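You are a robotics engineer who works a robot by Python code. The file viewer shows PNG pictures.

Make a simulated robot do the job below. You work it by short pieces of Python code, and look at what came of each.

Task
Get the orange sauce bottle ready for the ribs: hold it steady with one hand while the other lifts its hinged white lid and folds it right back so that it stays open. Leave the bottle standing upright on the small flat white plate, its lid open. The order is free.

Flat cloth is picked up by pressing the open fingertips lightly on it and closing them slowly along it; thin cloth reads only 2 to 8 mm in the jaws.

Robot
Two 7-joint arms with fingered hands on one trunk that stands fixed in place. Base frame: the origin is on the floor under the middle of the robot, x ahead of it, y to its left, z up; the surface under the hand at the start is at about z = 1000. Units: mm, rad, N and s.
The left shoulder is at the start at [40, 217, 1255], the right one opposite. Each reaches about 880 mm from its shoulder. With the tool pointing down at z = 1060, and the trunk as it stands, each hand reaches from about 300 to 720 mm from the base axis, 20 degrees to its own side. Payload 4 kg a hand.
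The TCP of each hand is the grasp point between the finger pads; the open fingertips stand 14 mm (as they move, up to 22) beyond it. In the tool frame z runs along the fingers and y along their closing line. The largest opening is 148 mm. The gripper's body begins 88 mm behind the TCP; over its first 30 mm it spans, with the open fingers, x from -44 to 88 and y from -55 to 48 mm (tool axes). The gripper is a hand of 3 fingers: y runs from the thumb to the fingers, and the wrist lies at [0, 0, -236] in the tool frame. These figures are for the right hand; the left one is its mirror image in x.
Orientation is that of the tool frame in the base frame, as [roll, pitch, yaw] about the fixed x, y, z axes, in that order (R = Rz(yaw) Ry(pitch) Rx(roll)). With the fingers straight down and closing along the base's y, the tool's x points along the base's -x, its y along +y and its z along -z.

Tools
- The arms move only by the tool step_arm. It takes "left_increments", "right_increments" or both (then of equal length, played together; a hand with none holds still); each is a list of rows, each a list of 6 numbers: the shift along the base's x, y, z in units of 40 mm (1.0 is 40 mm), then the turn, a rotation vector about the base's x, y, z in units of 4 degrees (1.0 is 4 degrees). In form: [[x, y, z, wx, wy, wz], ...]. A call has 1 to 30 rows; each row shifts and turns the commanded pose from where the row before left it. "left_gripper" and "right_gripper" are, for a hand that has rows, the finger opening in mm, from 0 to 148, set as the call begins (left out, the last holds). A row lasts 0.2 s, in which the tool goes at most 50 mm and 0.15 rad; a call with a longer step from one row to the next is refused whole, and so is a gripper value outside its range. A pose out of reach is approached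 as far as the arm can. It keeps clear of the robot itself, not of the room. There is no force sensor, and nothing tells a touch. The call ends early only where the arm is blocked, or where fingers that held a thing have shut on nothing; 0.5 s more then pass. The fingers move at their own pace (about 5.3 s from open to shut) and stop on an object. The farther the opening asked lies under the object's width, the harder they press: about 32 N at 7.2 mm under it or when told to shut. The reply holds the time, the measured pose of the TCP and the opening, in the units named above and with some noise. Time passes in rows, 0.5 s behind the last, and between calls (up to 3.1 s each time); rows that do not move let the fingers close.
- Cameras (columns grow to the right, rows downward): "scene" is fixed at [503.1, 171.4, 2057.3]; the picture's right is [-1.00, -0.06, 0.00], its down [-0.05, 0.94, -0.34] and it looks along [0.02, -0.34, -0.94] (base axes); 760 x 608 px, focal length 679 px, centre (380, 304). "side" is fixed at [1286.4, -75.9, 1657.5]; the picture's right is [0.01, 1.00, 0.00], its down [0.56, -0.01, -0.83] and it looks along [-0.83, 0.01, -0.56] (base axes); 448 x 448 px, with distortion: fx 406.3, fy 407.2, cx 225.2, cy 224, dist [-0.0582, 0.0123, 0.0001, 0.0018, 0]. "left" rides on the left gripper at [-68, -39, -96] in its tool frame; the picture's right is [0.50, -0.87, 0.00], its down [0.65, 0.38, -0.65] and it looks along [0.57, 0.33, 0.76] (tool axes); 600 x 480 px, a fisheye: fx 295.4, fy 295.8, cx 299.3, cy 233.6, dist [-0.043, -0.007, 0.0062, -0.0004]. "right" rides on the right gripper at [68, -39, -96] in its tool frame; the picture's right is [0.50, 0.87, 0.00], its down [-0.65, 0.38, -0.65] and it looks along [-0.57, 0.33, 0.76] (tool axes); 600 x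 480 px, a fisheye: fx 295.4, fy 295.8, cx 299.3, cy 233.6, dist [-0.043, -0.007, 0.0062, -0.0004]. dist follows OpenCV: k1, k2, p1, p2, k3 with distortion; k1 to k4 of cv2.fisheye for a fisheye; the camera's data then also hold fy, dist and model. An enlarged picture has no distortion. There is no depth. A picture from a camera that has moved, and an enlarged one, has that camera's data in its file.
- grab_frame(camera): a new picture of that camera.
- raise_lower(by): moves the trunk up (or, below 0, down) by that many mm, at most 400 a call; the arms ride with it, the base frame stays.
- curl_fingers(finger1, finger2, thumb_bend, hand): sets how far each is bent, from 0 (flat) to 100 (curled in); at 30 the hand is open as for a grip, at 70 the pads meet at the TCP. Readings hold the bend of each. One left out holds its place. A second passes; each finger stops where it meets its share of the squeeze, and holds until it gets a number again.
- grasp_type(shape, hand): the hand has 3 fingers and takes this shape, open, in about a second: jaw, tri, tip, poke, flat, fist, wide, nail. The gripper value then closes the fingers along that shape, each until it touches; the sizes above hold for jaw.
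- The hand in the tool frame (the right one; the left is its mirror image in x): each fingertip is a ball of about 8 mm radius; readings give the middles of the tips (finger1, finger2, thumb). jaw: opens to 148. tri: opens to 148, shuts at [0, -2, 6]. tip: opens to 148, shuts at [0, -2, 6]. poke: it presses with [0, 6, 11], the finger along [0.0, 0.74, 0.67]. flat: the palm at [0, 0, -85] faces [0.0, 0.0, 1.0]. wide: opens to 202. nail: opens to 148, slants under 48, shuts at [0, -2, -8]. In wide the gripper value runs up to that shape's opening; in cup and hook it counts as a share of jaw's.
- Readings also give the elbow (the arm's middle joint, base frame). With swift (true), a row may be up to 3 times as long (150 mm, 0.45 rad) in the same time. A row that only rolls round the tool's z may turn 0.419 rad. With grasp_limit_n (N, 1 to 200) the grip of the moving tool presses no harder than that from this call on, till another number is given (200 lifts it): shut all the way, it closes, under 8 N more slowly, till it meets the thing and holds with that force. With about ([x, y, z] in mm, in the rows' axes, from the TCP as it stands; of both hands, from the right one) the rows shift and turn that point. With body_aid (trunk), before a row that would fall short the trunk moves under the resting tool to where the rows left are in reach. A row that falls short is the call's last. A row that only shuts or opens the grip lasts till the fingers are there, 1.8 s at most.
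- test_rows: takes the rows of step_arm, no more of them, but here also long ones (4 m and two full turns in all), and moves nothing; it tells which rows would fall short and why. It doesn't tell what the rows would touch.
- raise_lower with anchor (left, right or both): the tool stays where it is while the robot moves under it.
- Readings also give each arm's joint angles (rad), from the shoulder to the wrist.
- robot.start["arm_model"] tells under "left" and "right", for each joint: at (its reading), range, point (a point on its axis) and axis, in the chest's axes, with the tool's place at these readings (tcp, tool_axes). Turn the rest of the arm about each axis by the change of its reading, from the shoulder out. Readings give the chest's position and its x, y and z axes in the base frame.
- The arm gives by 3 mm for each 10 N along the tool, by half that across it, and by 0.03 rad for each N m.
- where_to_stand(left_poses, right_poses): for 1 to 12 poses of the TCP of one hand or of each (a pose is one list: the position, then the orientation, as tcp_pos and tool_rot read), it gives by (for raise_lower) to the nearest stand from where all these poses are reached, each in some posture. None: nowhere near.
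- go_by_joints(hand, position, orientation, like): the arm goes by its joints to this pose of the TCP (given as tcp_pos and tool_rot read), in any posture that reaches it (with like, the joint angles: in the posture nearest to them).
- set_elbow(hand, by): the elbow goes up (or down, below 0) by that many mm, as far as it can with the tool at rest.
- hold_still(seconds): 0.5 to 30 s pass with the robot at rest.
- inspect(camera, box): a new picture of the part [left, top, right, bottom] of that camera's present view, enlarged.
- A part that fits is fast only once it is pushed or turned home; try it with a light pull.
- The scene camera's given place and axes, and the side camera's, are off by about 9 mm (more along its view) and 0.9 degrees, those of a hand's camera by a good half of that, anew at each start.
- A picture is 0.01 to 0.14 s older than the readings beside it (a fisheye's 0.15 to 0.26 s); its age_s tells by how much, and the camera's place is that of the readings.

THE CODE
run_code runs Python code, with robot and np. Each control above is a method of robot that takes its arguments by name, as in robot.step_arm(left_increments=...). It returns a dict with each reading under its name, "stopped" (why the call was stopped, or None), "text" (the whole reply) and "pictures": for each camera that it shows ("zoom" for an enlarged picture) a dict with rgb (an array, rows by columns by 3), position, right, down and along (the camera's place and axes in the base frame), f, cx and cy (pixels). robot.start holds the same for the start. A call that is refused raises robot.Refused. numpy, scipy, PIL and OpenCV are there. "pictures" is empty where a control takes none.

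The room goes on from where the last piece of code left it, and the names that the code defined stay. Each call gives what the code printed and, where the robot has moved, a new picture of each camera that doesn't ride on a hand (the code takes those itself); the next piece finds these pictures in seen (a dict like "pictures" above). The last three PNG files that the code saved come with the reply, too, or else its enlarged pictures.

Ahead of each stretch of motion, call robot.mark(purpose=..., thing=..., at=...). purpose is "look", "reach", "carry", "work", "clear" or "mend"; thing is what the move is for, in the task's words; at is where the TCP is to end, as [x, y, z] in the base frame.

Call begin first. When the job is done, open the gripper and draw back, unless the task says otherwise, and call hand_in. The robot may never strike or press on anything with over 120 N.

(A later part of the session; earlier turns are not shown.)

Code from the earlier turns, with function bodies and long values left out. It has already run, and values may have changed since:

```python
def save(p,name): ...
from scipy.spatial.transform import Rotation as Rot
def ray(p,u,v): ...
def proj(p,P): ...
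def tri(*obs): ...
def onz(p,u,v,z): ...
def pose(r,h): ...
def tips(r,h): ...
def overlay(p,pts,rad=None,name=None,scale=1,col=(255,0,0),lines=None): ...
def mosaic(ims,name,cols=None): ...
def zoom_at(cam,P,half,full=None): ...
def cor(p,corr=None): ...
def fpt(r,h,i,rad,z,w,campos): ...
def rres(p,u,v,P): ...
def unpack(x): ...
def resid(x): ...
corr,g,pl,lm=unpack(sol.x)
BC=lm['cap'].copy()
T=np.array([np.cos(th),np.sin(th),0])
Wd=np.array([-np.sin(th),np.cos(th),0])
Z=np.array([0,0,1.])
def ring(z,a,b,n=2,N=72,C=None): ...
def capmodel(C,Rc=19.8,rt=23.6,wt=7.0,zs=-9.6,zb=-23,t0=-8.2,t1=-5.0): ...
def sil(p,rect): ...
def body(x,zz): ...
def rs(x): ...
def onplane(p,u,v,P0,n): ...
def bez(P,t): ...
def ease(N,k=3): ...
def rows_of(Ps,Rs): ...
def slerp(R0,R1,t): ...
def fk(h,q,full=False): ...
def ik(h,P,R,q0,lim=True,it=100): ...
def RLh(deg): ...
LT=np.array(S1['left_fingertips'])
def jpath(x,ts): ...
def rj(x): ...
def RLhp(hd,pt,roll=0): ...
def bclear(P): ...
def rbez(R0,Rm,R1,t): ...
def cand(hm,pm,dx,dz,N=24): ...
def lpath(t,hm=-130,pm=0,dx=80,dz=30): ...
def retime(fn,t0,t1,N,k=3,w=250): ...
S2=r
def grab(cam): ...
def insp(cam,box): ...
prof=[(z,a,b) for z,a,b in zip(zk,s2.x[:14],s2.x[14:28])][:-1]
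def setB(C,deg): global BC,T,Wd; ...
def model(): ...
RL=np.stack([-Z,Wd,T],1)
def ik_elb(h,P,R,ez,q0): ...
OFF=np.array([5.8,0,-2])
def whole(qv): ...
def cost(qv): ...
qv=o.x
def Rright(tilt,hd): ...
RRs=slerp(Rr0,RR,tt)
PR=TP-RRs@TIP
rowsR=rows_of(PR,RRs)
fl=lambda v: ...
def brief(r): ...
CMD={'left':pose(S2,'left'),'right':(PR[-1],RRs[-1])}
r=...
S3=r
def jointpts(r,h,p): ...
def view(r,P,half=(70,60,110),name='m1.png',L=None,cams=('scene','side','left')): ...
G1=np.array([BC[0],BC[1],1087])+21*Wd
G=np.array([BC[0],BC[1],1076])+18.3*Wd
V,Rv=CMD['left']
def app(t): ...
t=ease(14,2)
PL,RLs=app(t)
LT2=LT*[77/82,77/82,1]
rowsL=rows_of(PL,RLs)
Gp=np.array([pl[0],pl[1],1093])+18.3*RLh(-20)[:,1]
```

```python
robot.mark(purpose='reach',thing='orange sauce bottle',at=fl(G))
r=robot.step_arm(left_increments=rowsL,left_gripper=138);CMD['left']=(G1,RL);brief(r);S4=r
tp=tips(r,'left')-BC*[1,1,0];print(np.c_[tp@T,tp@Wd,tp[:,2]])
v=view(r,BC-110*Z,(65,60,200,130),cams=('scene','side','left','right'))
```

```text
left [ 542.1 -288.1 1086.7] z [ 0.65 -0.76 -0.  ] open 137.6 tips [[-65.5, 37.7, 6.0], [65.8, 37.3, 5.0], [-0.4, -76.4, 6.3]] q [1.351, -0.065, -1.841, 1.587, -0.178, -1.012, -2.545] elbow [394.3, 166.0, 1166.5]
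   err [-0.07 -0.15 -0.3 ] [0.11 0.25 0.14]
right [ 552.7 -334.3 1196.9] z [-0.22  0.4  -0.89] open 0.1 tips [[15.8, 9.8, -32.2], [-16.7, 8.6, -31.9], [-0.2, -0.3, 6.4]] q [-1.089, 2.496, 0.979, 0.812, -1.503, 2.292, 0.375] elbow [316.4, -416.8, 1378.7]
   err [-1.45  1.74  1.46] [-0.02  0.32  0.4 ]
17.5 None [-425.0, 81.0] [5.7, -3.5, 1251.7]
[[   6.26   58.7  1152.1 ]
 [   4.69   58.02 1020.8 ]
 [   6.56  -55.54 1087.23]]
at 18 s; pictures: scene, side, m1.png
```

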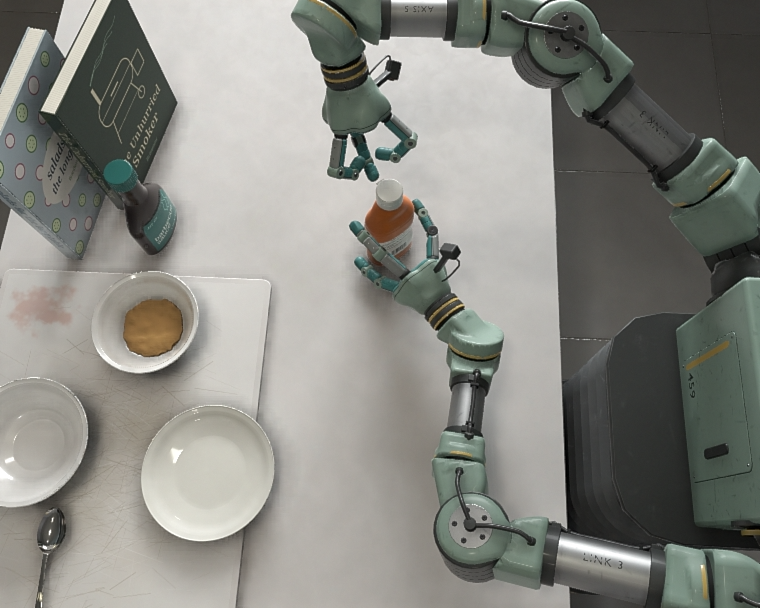

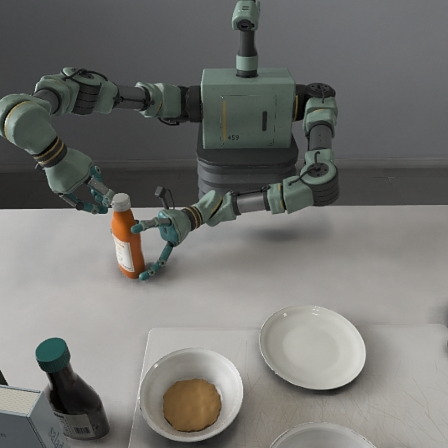

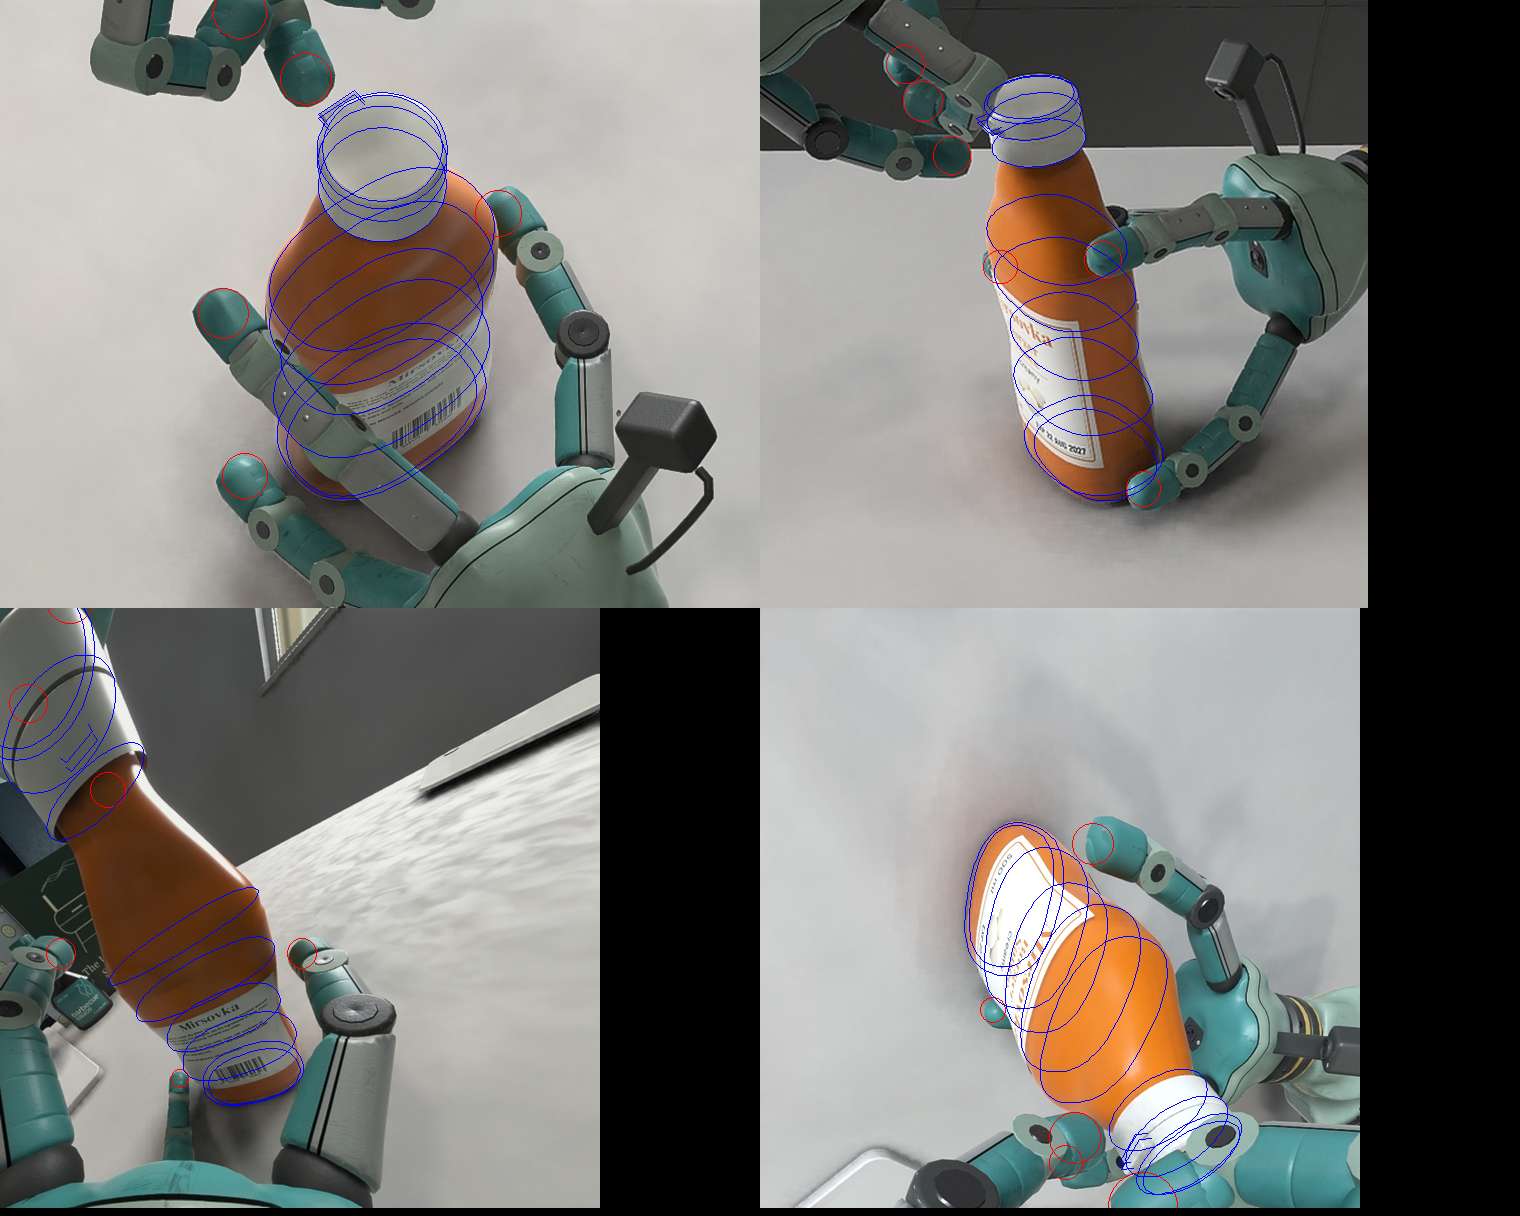

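```python
def lin(h,P,R=None,N=4,k=1):
    P0,R0=CMD[h];R=R0 if R is None else R;t=ease(N,k)
    return rows_of(bez([P0,P],t),slerp(R0,R,t))
rowsL=lin('left',G,N=3)+[[0.]*6]*4
r=robot.step_arm(left_increments=rowsL,left_gripper=100);CMD['left']=(G,RL);brief(r);S5=r
tp=tips(r,'left')-BC*[1,1,0];print(np.c_[tp@T,tp@Wd,tp[:,2]]);print(r['text'])
v=view(r,BC-110*Z,(65,60,200,130),cams=('scene','side','left','right'))
v2=view(r,BC+15*T-10*Z,(30,25,70),'m2.png',cams=('scene','side','right'))
```

```text
left [ 538.5 -289.6 1075.8] z [ 0.65 -0.76 -0.01] open 93.7 tips [[-43.9, 27.7, 5.8], [44.1, 27.0, 6.0], [0.0, -62.4, 5.9]] q [1.325, -0.073, -1.85, 1.566, -0.206, -1.009, -2.534] elbow [389.3, 160.4, 1156.2]
   err [-1.61  0.08 -0.2 ] [0.07 0.32 0.2 ]
right [ 552.8 -334.2 1197. ] z [-0.22  0.4  -0.89] open 0.1 tips [[15.8, 9.8, -32.2], [-16.7, 8.6, -31.9], [-0.2, -0.3, 6.4]] q [-1.089, 2.494, 0.979, 0.812, -1.503, 2.292, 0.374] elbow [316.4, -416.8, 1378.7]
   err [-1.35  1.84  1.56] [-0.02  0.32  0.4 ]
19.6 None [-425.0, 81.0] [5.7, -3.2, 1251.7]
[[   4.81   45.   1119.57]
 [   4.61   43.99 1031.58]
 [   5.02  -45.26 1075.99]]
t: 19.6
left_tcp_pos: [538.5, -289.6, 1075.8]
left_tool_rot: [-2.485, 1.565, 2.929]
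left_opening: 93.7
left_shape: jaw
left_bend: [46.0, 46.0, 42.0]
left_fingertips: [[-43.9, 27.7, 5.8], [44.1, 27.0, 6.0], [0.0, -62.4, 5.9]]
left_joint angles: [1.325, -0.073, -1.85, 1.566, -0.206, -1.009, -2.534]
left_elbow: [389.3, 160.4, 1156.2]
right_tcp_pos: [552.8, -334.2, 1197.0]
right_tool_rot: [2.668, -0.005, -2.646]
right_opening: 0.1
right_shape: poke
right_bend: [78.0, 78.0, 90.0]
right_fingertips: [[15.8, 9.8, -32.2], [-16.7, 8.6, -31.9], [-0.2, -0.3, 6.4]]
right_joint angles: [-1.089, 2.494, 0.979, 0.812, -1.503, 2.292, 0.374]
right_elbow: [316.4, -416.8, 1378.7]
left joints allow a turn about the tool's z of: [1.396, -2.793]
trunk travel left (down, up): [-425.0, 81.0]
chest position: [5.7, -3.2, 1251.7]
chest axes: [[1.0, 0.0, -0.0051], [0.0, 1.0, 0.0019], [0.0051, -0.0019, 1.0]]
at 20 s; pictures: scene, side, m1.png, m2.png
```

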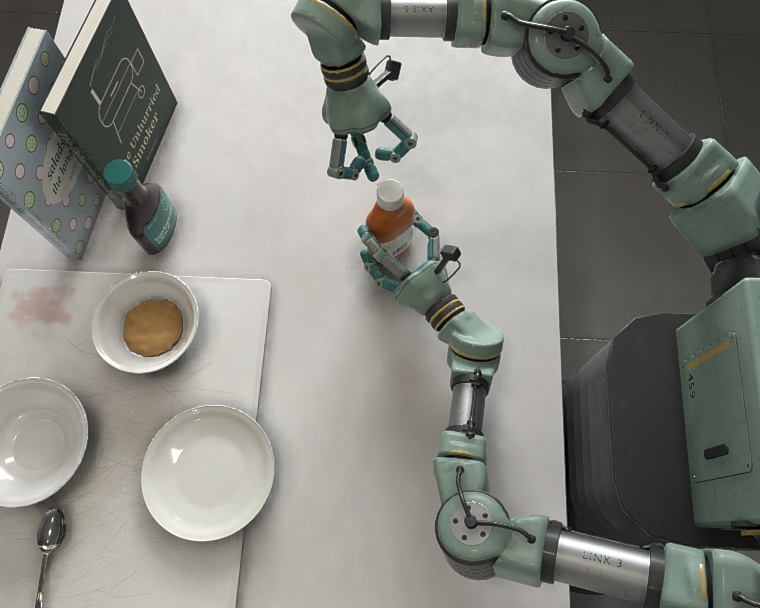

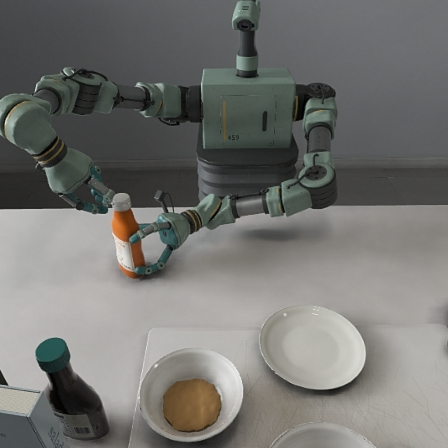

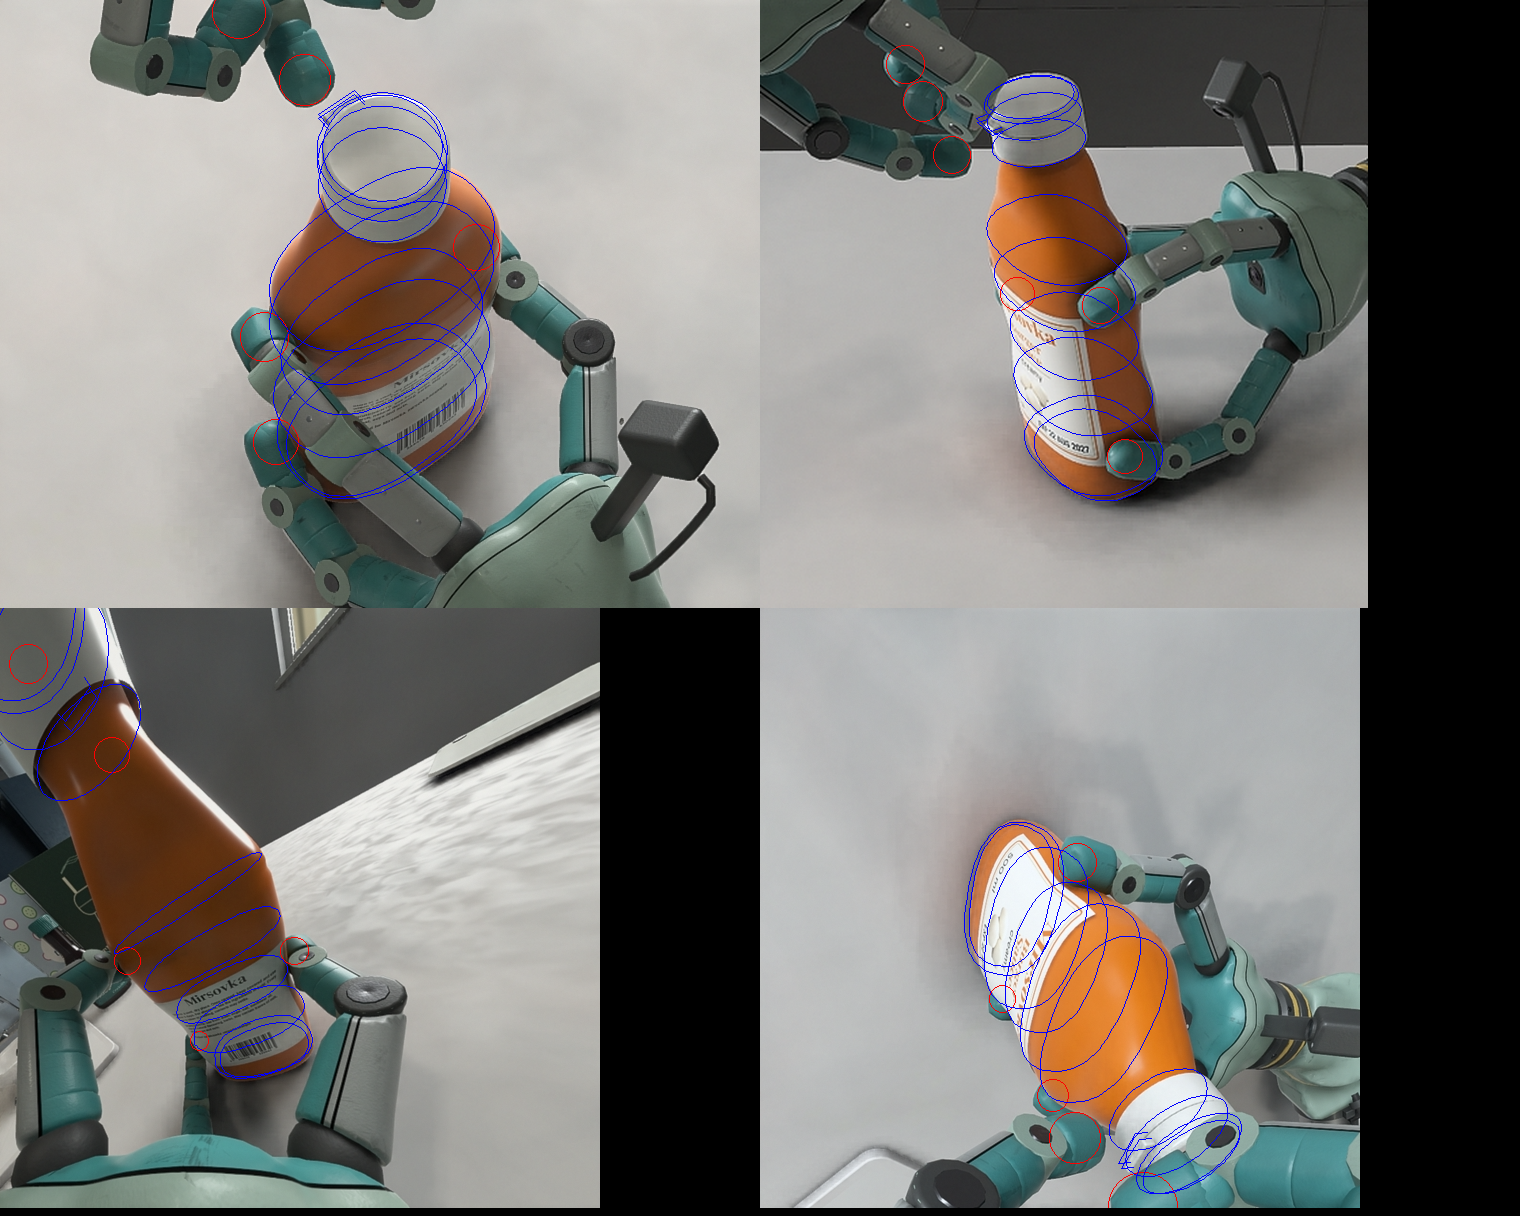

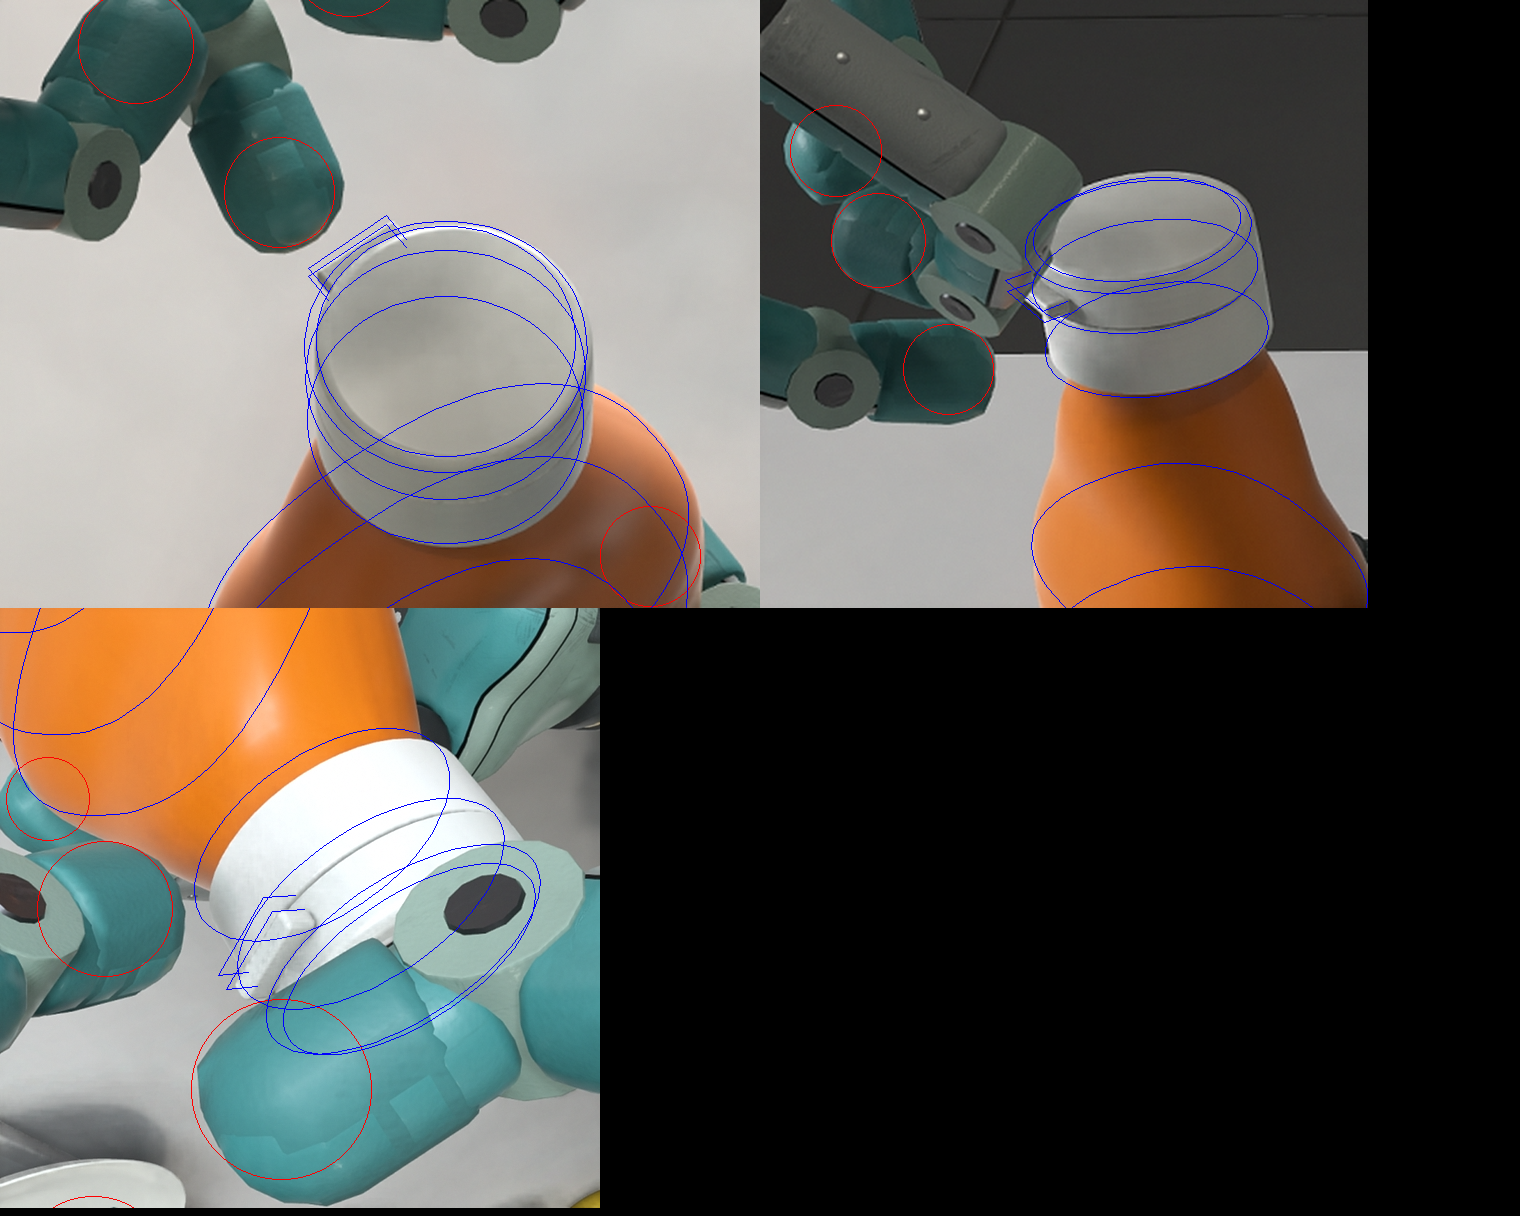

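```python
setB([525.2,-301.2,1204.6],-50)
def rel(P): d=P-BC;return np.array([d@T,d@Wd,d[2]])
print(rel(tips(r,'right')[2]))
d=(BC+28.5*T-16.5*Z)-tips(r,'right')[2]
P0,R0=CMD['right'];t=ease(4,2)
PR=bez([P0,P0+[d[0]*.3,d[1]*.3,d[2]],P0+d],t)
robot.mark(purpose='reach',thing='hinged white lid',at=fl(PR[-1]))
r=robot.step_arm(right_increments=rows_of(PR,[R0]*5),left_increments=[[0.]*6]*4,left_gripper=84);CMD['right']=(PR[-1],R0);brief(r);S6=r
print(rel(tips(r,'right')[2]))
v2=view(r,BC+15*T-10*Z,(30,25,60),'m2.png',cams=('scene','side','right'))
```

```text
[ 40.46   0.63 -13.43]
left [ 538.5 -289.8 1075.7] z [ 0.65 -0.76 -0.  ] open 90.2 tips [[-41.7, 27.3, 7.3], [41.0, 27.2, 5.7], [0.0, -62.4, 5.9]] q [1.326, -0.073, -1.85, 1.566, -0.206, -1.011, -2.534] elbow [389.3, 160.4, 1156.2]
   err [-1.61 -0.12 -0.3 ] [0.1  0.19 0.14]
right [ 542.6 -326.3 1193.1] z [-0.22  0.4  -0.89] open 0.1 tips [[15.8, 9.8, -32.2], [-16.7, 8.6, -31.9], [-0.2, -0.3, 6.4]] q [-1.075, 2.454, 1.012, 0.922, -1.482, 2.224, 0.483] elbow [311.0, -430.7, 1379.1]
   err [-3.38  0.99  0.73] [-0.11  0.13  0.4 ]
21.1 None [-425.0, 81.0] [5.8, -3.5, 1251.7]
[ 27.87  -2.1  -17.34]
at 21 s; pictures: scene, side, m2.png
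```

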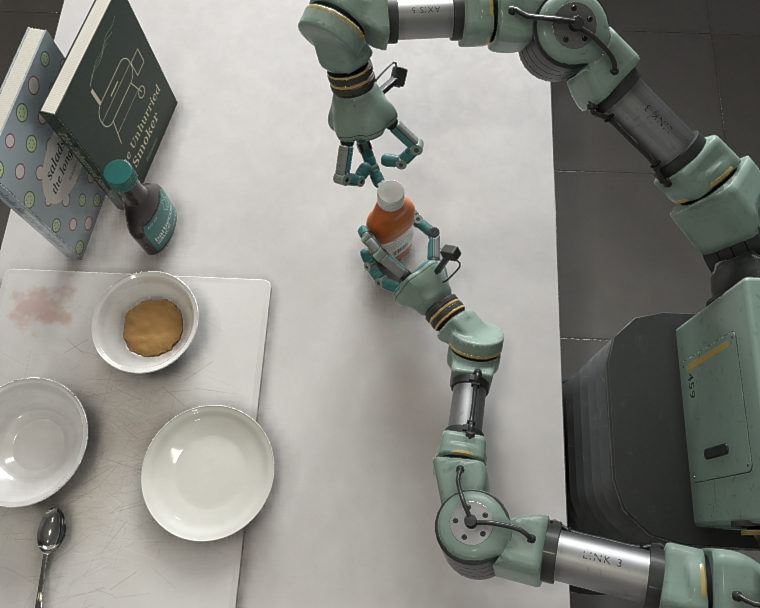

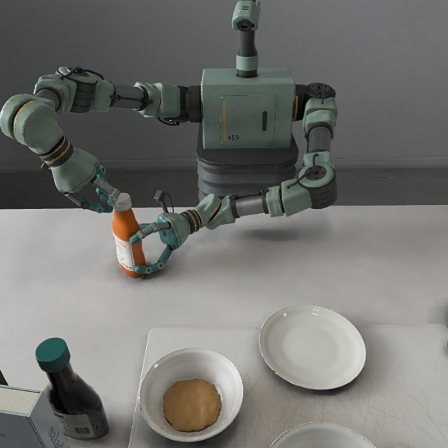

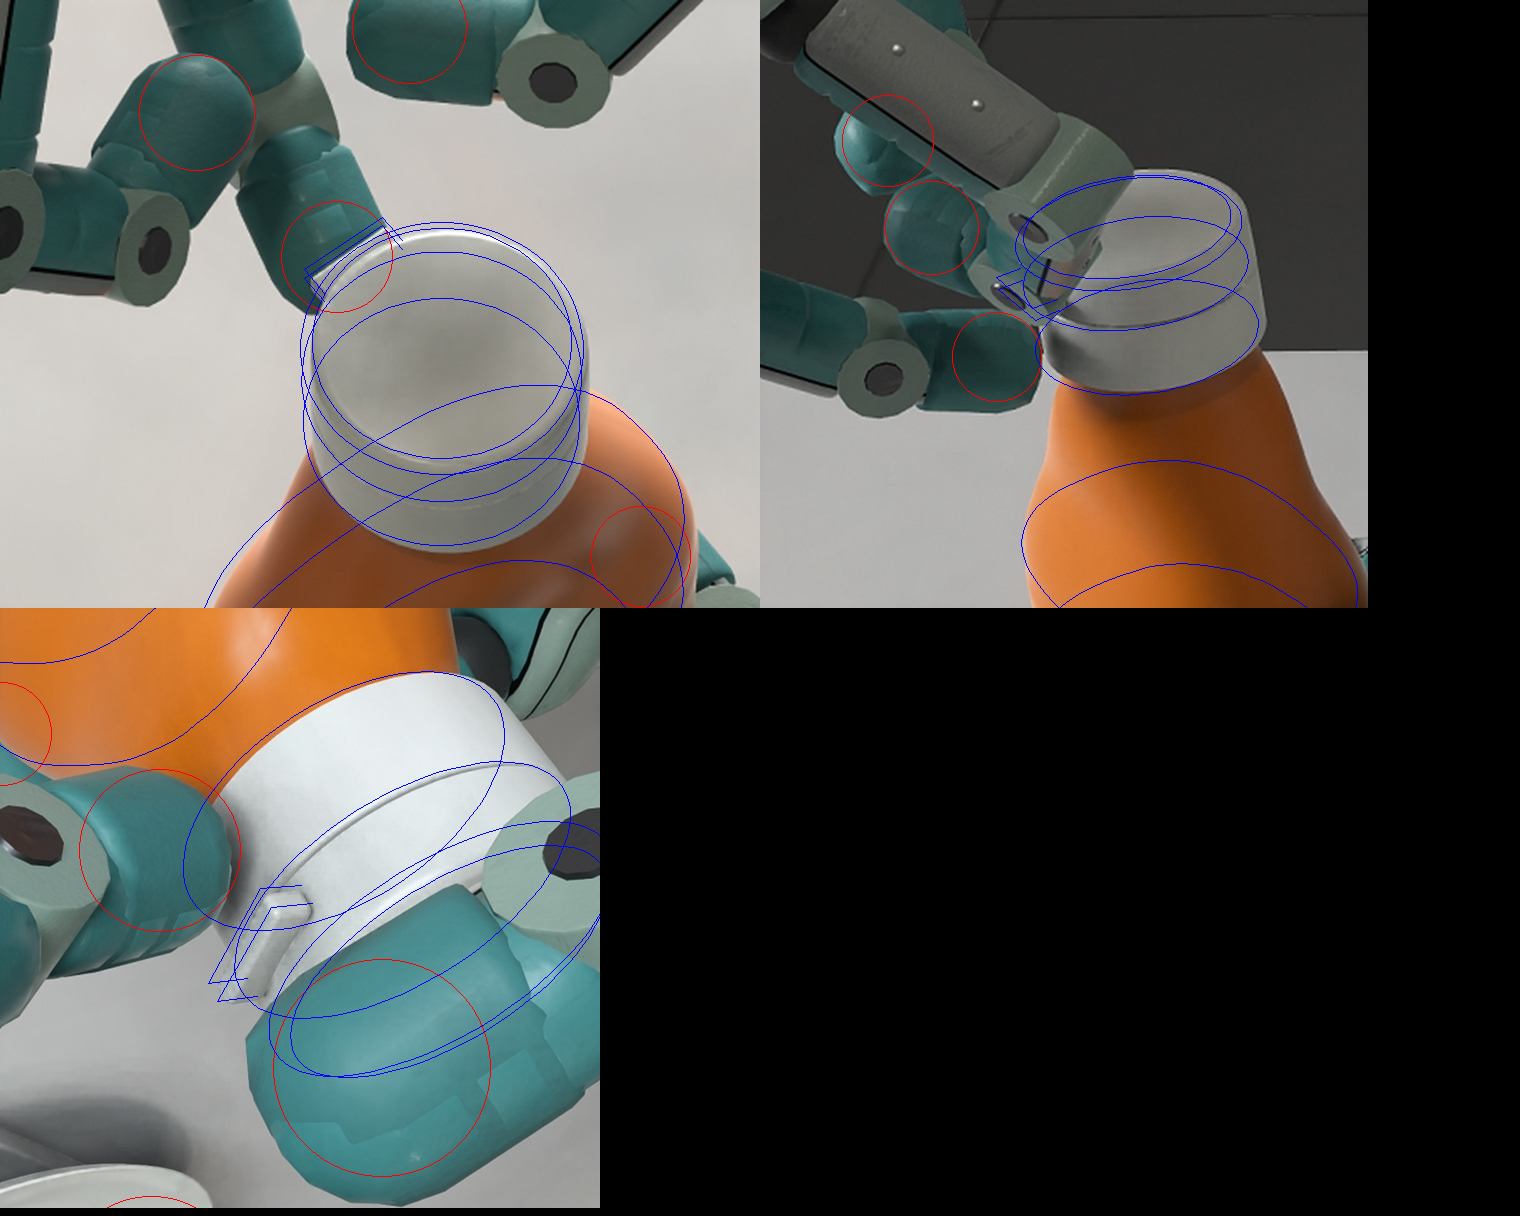

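```python
def rmove(deltas):
    P0,R0=CMD['right']
    Ps=np.array([P0]+[P0+a*T+b*Wd+c*Z for a,b,c in deltas])
    robot.mark(purpose='work',thing='hinged white lid',at=fl(Ps[-1]))
    r=robot.step_arm(right_increments=rows_of(Ps,[R0]*len(Ps)));CMD['right']=(Ps[-1],R0);brief(r)
    print('tip',rel(tips(r,'right')[2]));return r
r=rmove([(-1.5,.8,1),(-2.5,1.3,3),(-3,1.5,5),(-3.4,1.5,7),(-3.8,1.5,9),(-4.2,1.5,11),(-4.6,1.5,13),(-5,1.5,15)]);S7=r
v2=view(r,BC+10*T-0*Z,(32,27,75),'m2.png',L=[],cams=('scene','side','right'))
```

```text
left [ 541.6 -290.9 1076.6] z [ 0.65 -0.76 -0.01] open 88.8 tips [[-39.9, 24.9, 6.3], [40.5, 26.0, 6.7], [-0.1, -61.3, 6.0]] q [1.326, -0.073, -1.85, 1.564, -0.206, -1.009, -2.534] elbow [389.3, 160.4, 1156.2]
   err [ 1.49 -1.22  0.6 ] [0.19 0.27 0.14]
right [ 541.3 -322.  1208.6] z [-0.22  0.4  -0.89] open 0.1 tips [[15.8, 9.8, -32.2], [-16.7, 8.6, -31.9], [-0.2, -0.3, 6.4]] q [-1.047, 2.468, 0.998, 0.918, -1.478, 2.251, 0.478] elbow [310.9, -426.2, 1389.0]
   err [-2.61  0.5   1.23] [-0.01  0.19  0.28]
23.4 None [-425.0, 81.0] [5.9, -3.6, 1251.7]
tip [23.73 -0.32 -1.84]
at 23 s; pictures: scene, side, m2.png
```

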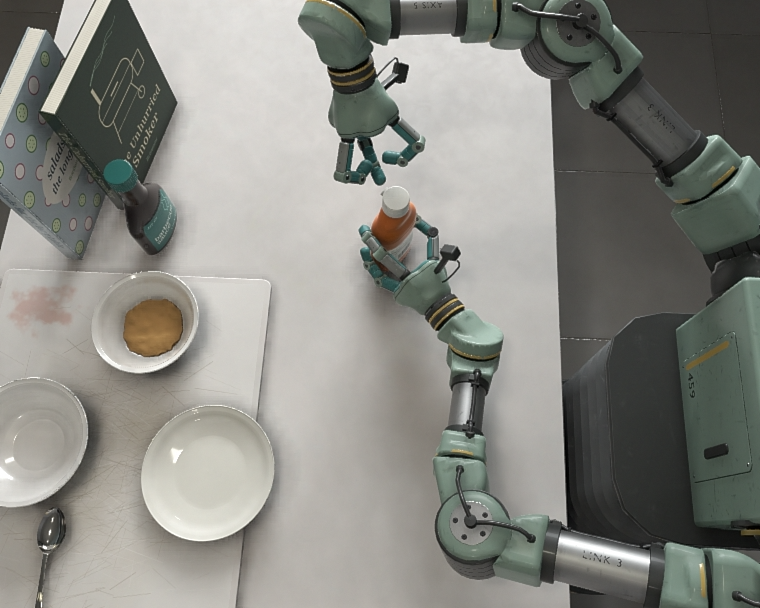

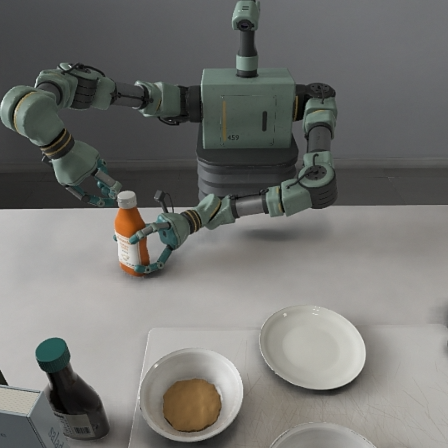

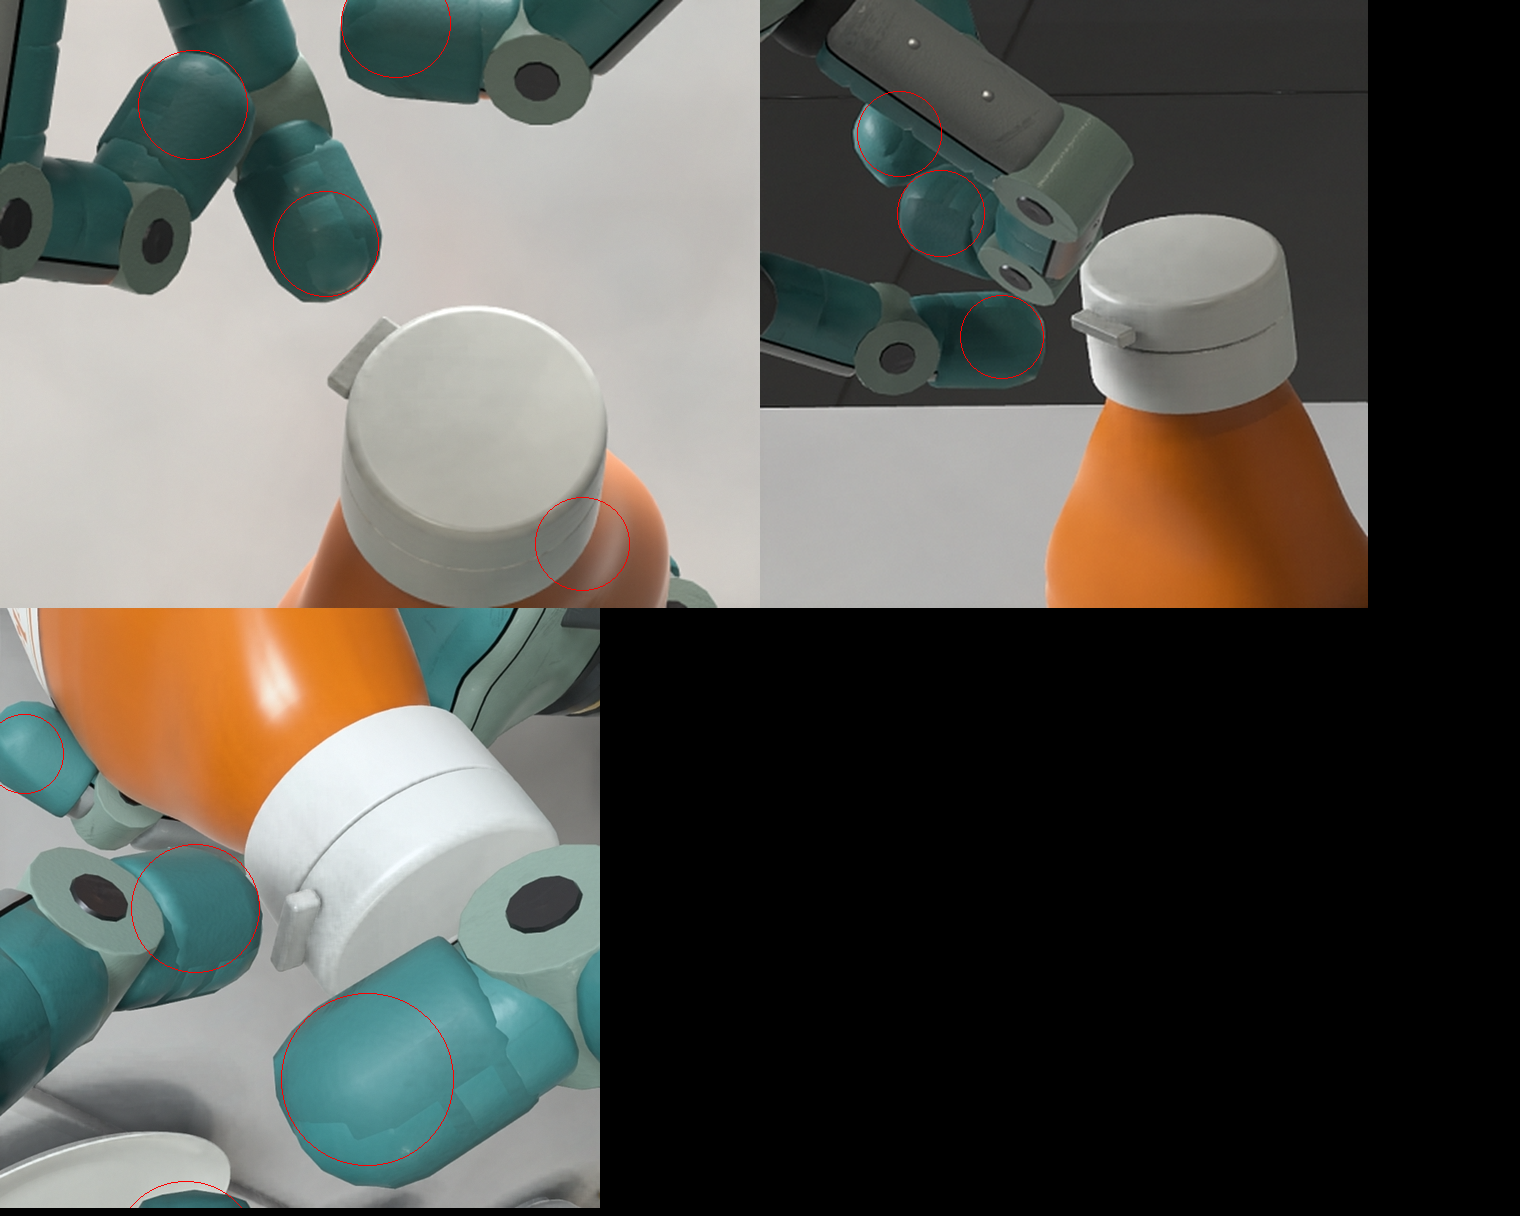

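```python
v=view(r,BC-100*Z,(62,55,200,130),L=[],cams=('scene','side','left','right'))
v3=view(r,BC-5*T-10*Z,(25,20),'m2.png',L=[],cams=('scene','side'))
s_=608/448
print(tri((cor(v2[0]),477,418),(cor(v2[1]),(1182-760)/s_,260/s_)))
```

```text
(array([ 515.93, -289.44, 1205.33]), [0.2, 0.2])
at 23 s; pictures: m1.png, m2.png
```

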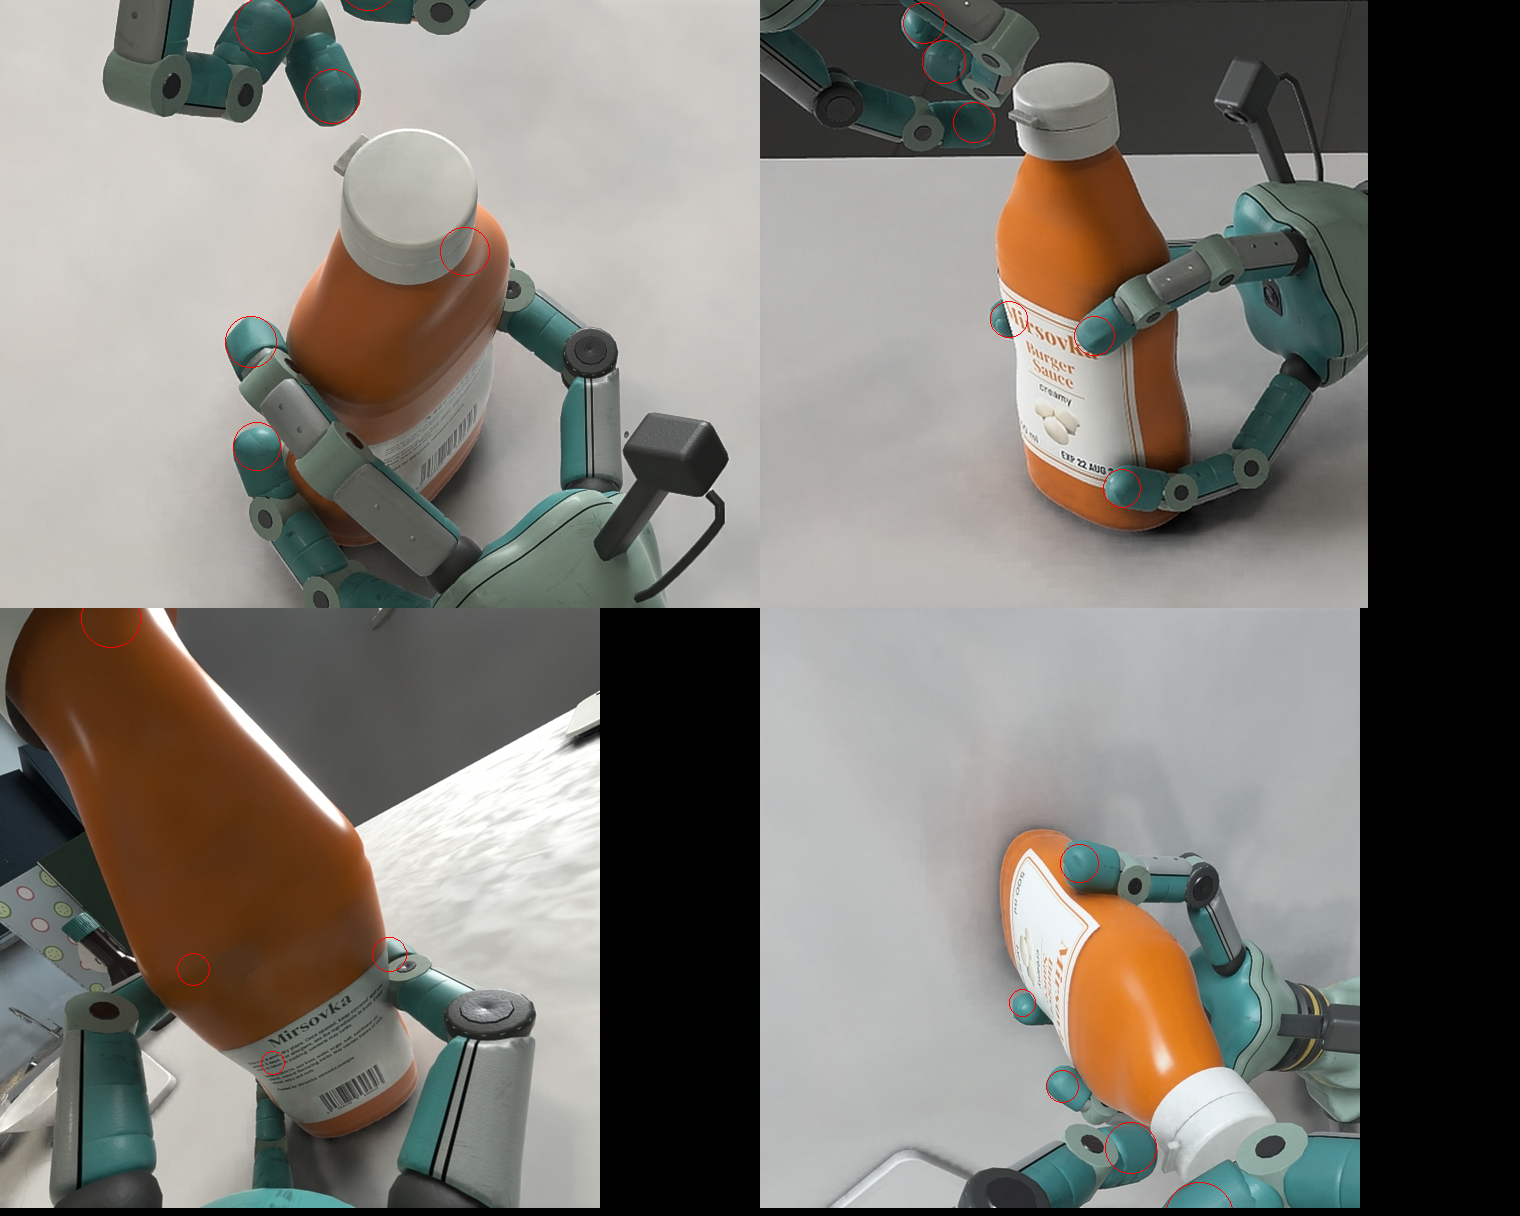

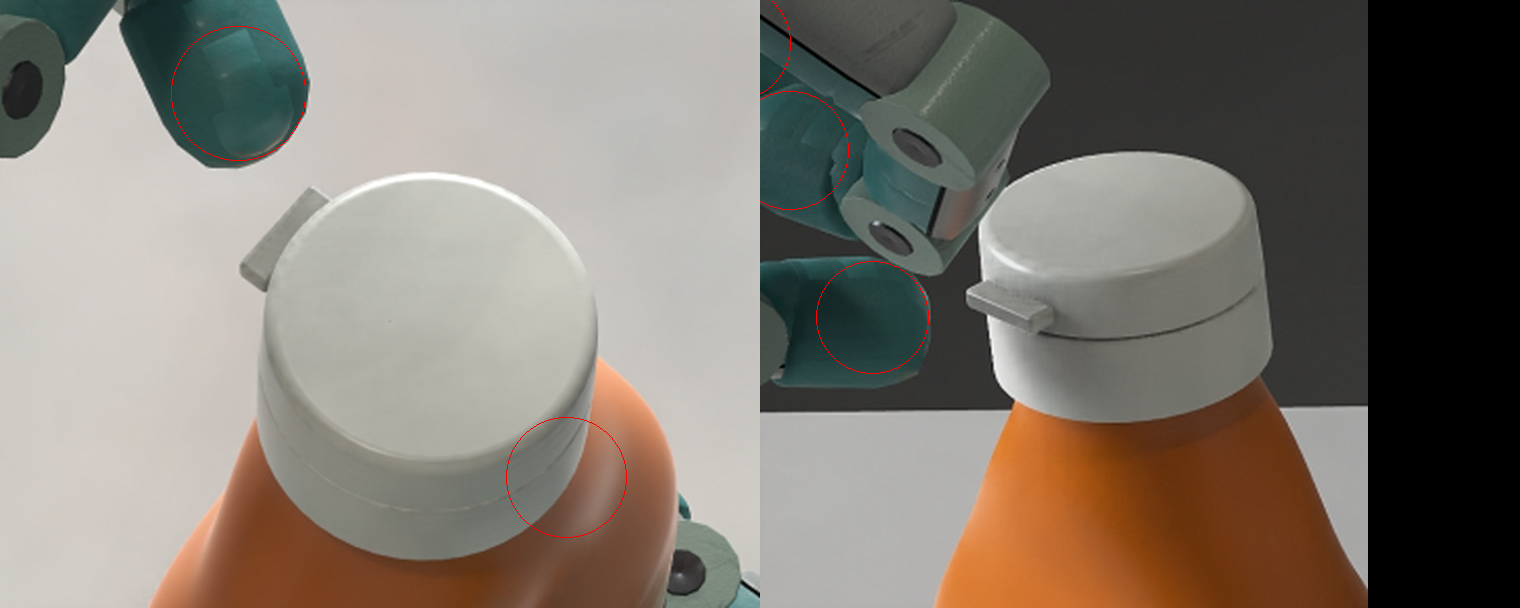

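```python
Ct,e=tri((cor(v3[0]),431,318),(cor(v3[1]),(1116-760)/s_,214/s_));print(Ct,e)
tA,e=tri((cor(v3[0]),312,187),(cor(v3[1]),(968-760)/s_,290/s_));print(tA,e)
tB,e=tri((cor(v3[0]),240,265),(cor(v3[1]),(1036-760)/s_,316/s_));print(tB,e)
print(np.degrees(np.arctan2(*((tA+tB)/2-Ct)[1::-1])),np.degrees(np.arctan2(*(tB-tA)[1::-1]))-90)
def Rb(hd,tw=0,tt=0): return Rot.from_euler('ZYX',[hd,tw,tt],degrees=True).as_matrix()
def lring(z,a,b,n=2):
    t=np.linspace(0,2*np.pi,73);c,s=np.cos(t),np.sin(t)
    return np.c_[b*np.sign(s)*abs(s)**(2/n),a*np.sign(c)*abs(c)**(2/n),np.full(73,z)]
LB=[lring(z-1204.8,a,b,2.43) for z,a,b in [(1000.5,38,23.5)]+[prof[i] for i in (1,3,5,7,9)]]
LC=[lring(z,20,20) for z in (-9.8,-23.4)]
LL=[lring(-1.5,20,20),lring(0,18.3,18.3),lring(-9.6,20,20)]+[np.array([(18.5,-7,z),(23.3,-7,z),(23.3,7,z),(18.5,7,z)]) for z in (-7.2,-4.8)]
def bmodel(C,R,ang=0,body=True):
    H=np.array([-20.,0,-9.8]);Rl=Rot.from_euler('y',-ang,degrees=True).as_matrix()
    return [C+l@R.T for l in (LB if body else [])+LC+[(l-H)@Rl.T+H for l in LL]]
def reov(ps,L,name='m1.png',pts=None):
    mosaic([overlay(cor(p),pts,8,lines=L,scale={'scene':1,'side':608/448}.get(p['cam'],1)) for p in ps],name,2)
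reov(v,bmodel(Ct,Rb(-31)))
```

```text
[ 515.95 -289.38 1205.22] [0.1, 0.1]
[ 530.86 -308.18 1201.49] [0.0, 0.0]
[ 538.82 -296.93 1201.94] [0.2, 0.2]
-34.87957077484102 -35.28236967317326
at 23 s; pictures: m1.png
```

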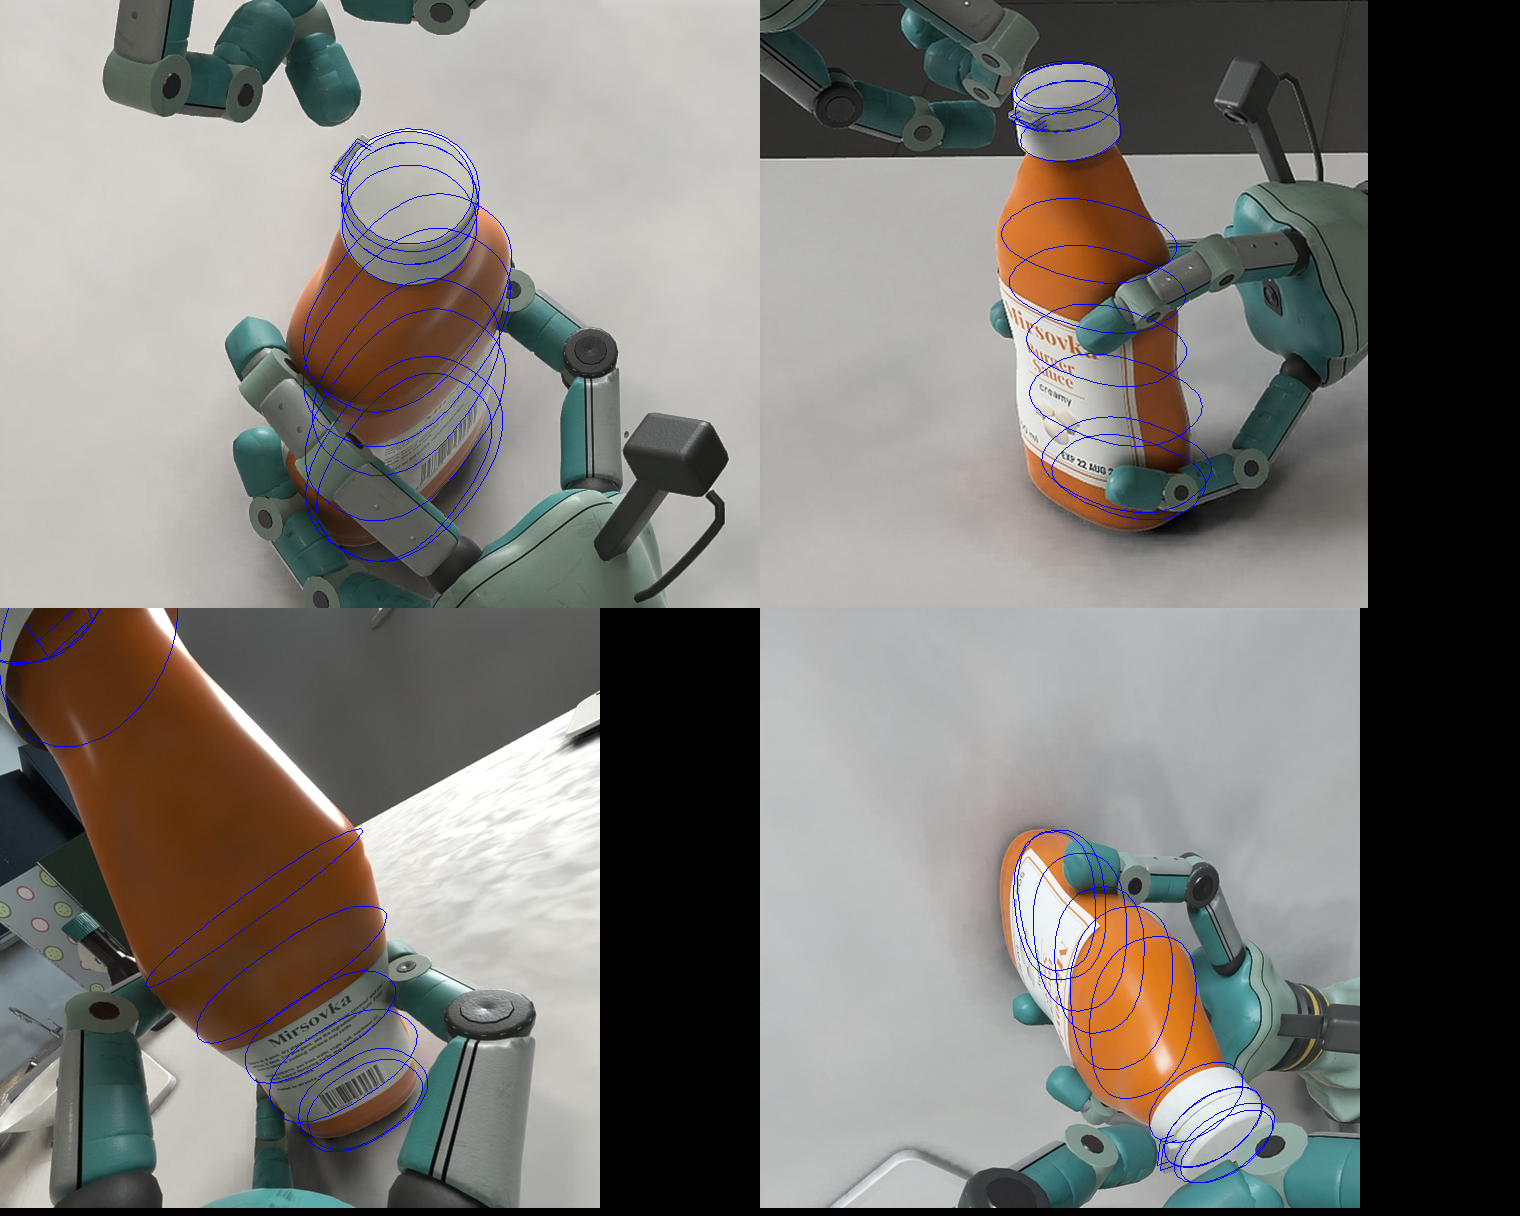

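```python
Rbt=Rb(-35,-3.2,-1.0)
print('base',Ct+Rbt@[0,0,-205])
reov(v,bmodel(Ct,Rbt))
p,R=pose(S7,'left')
for z in (1036,1076,1116): print(z,(Ct+Rbt@[0,0,z-1205]-p)@R)
print((tips(S7,'left')-Ct)@Rbt)
```

```text
base [ 523.27 -298.88 1000.57]
1036 [ 40.17 -19.01  -7.6 ]
1076 [  0.25 -18.96 -10.16]
1116 [-39.67 -18.92 -12.72]
[[  29.58   37.5   -89.94]
 [  25.29   39.86 -170.2 ]
 [   4.78  -45.06 -129.73]]
at 23 s; pictures: m1.png
```

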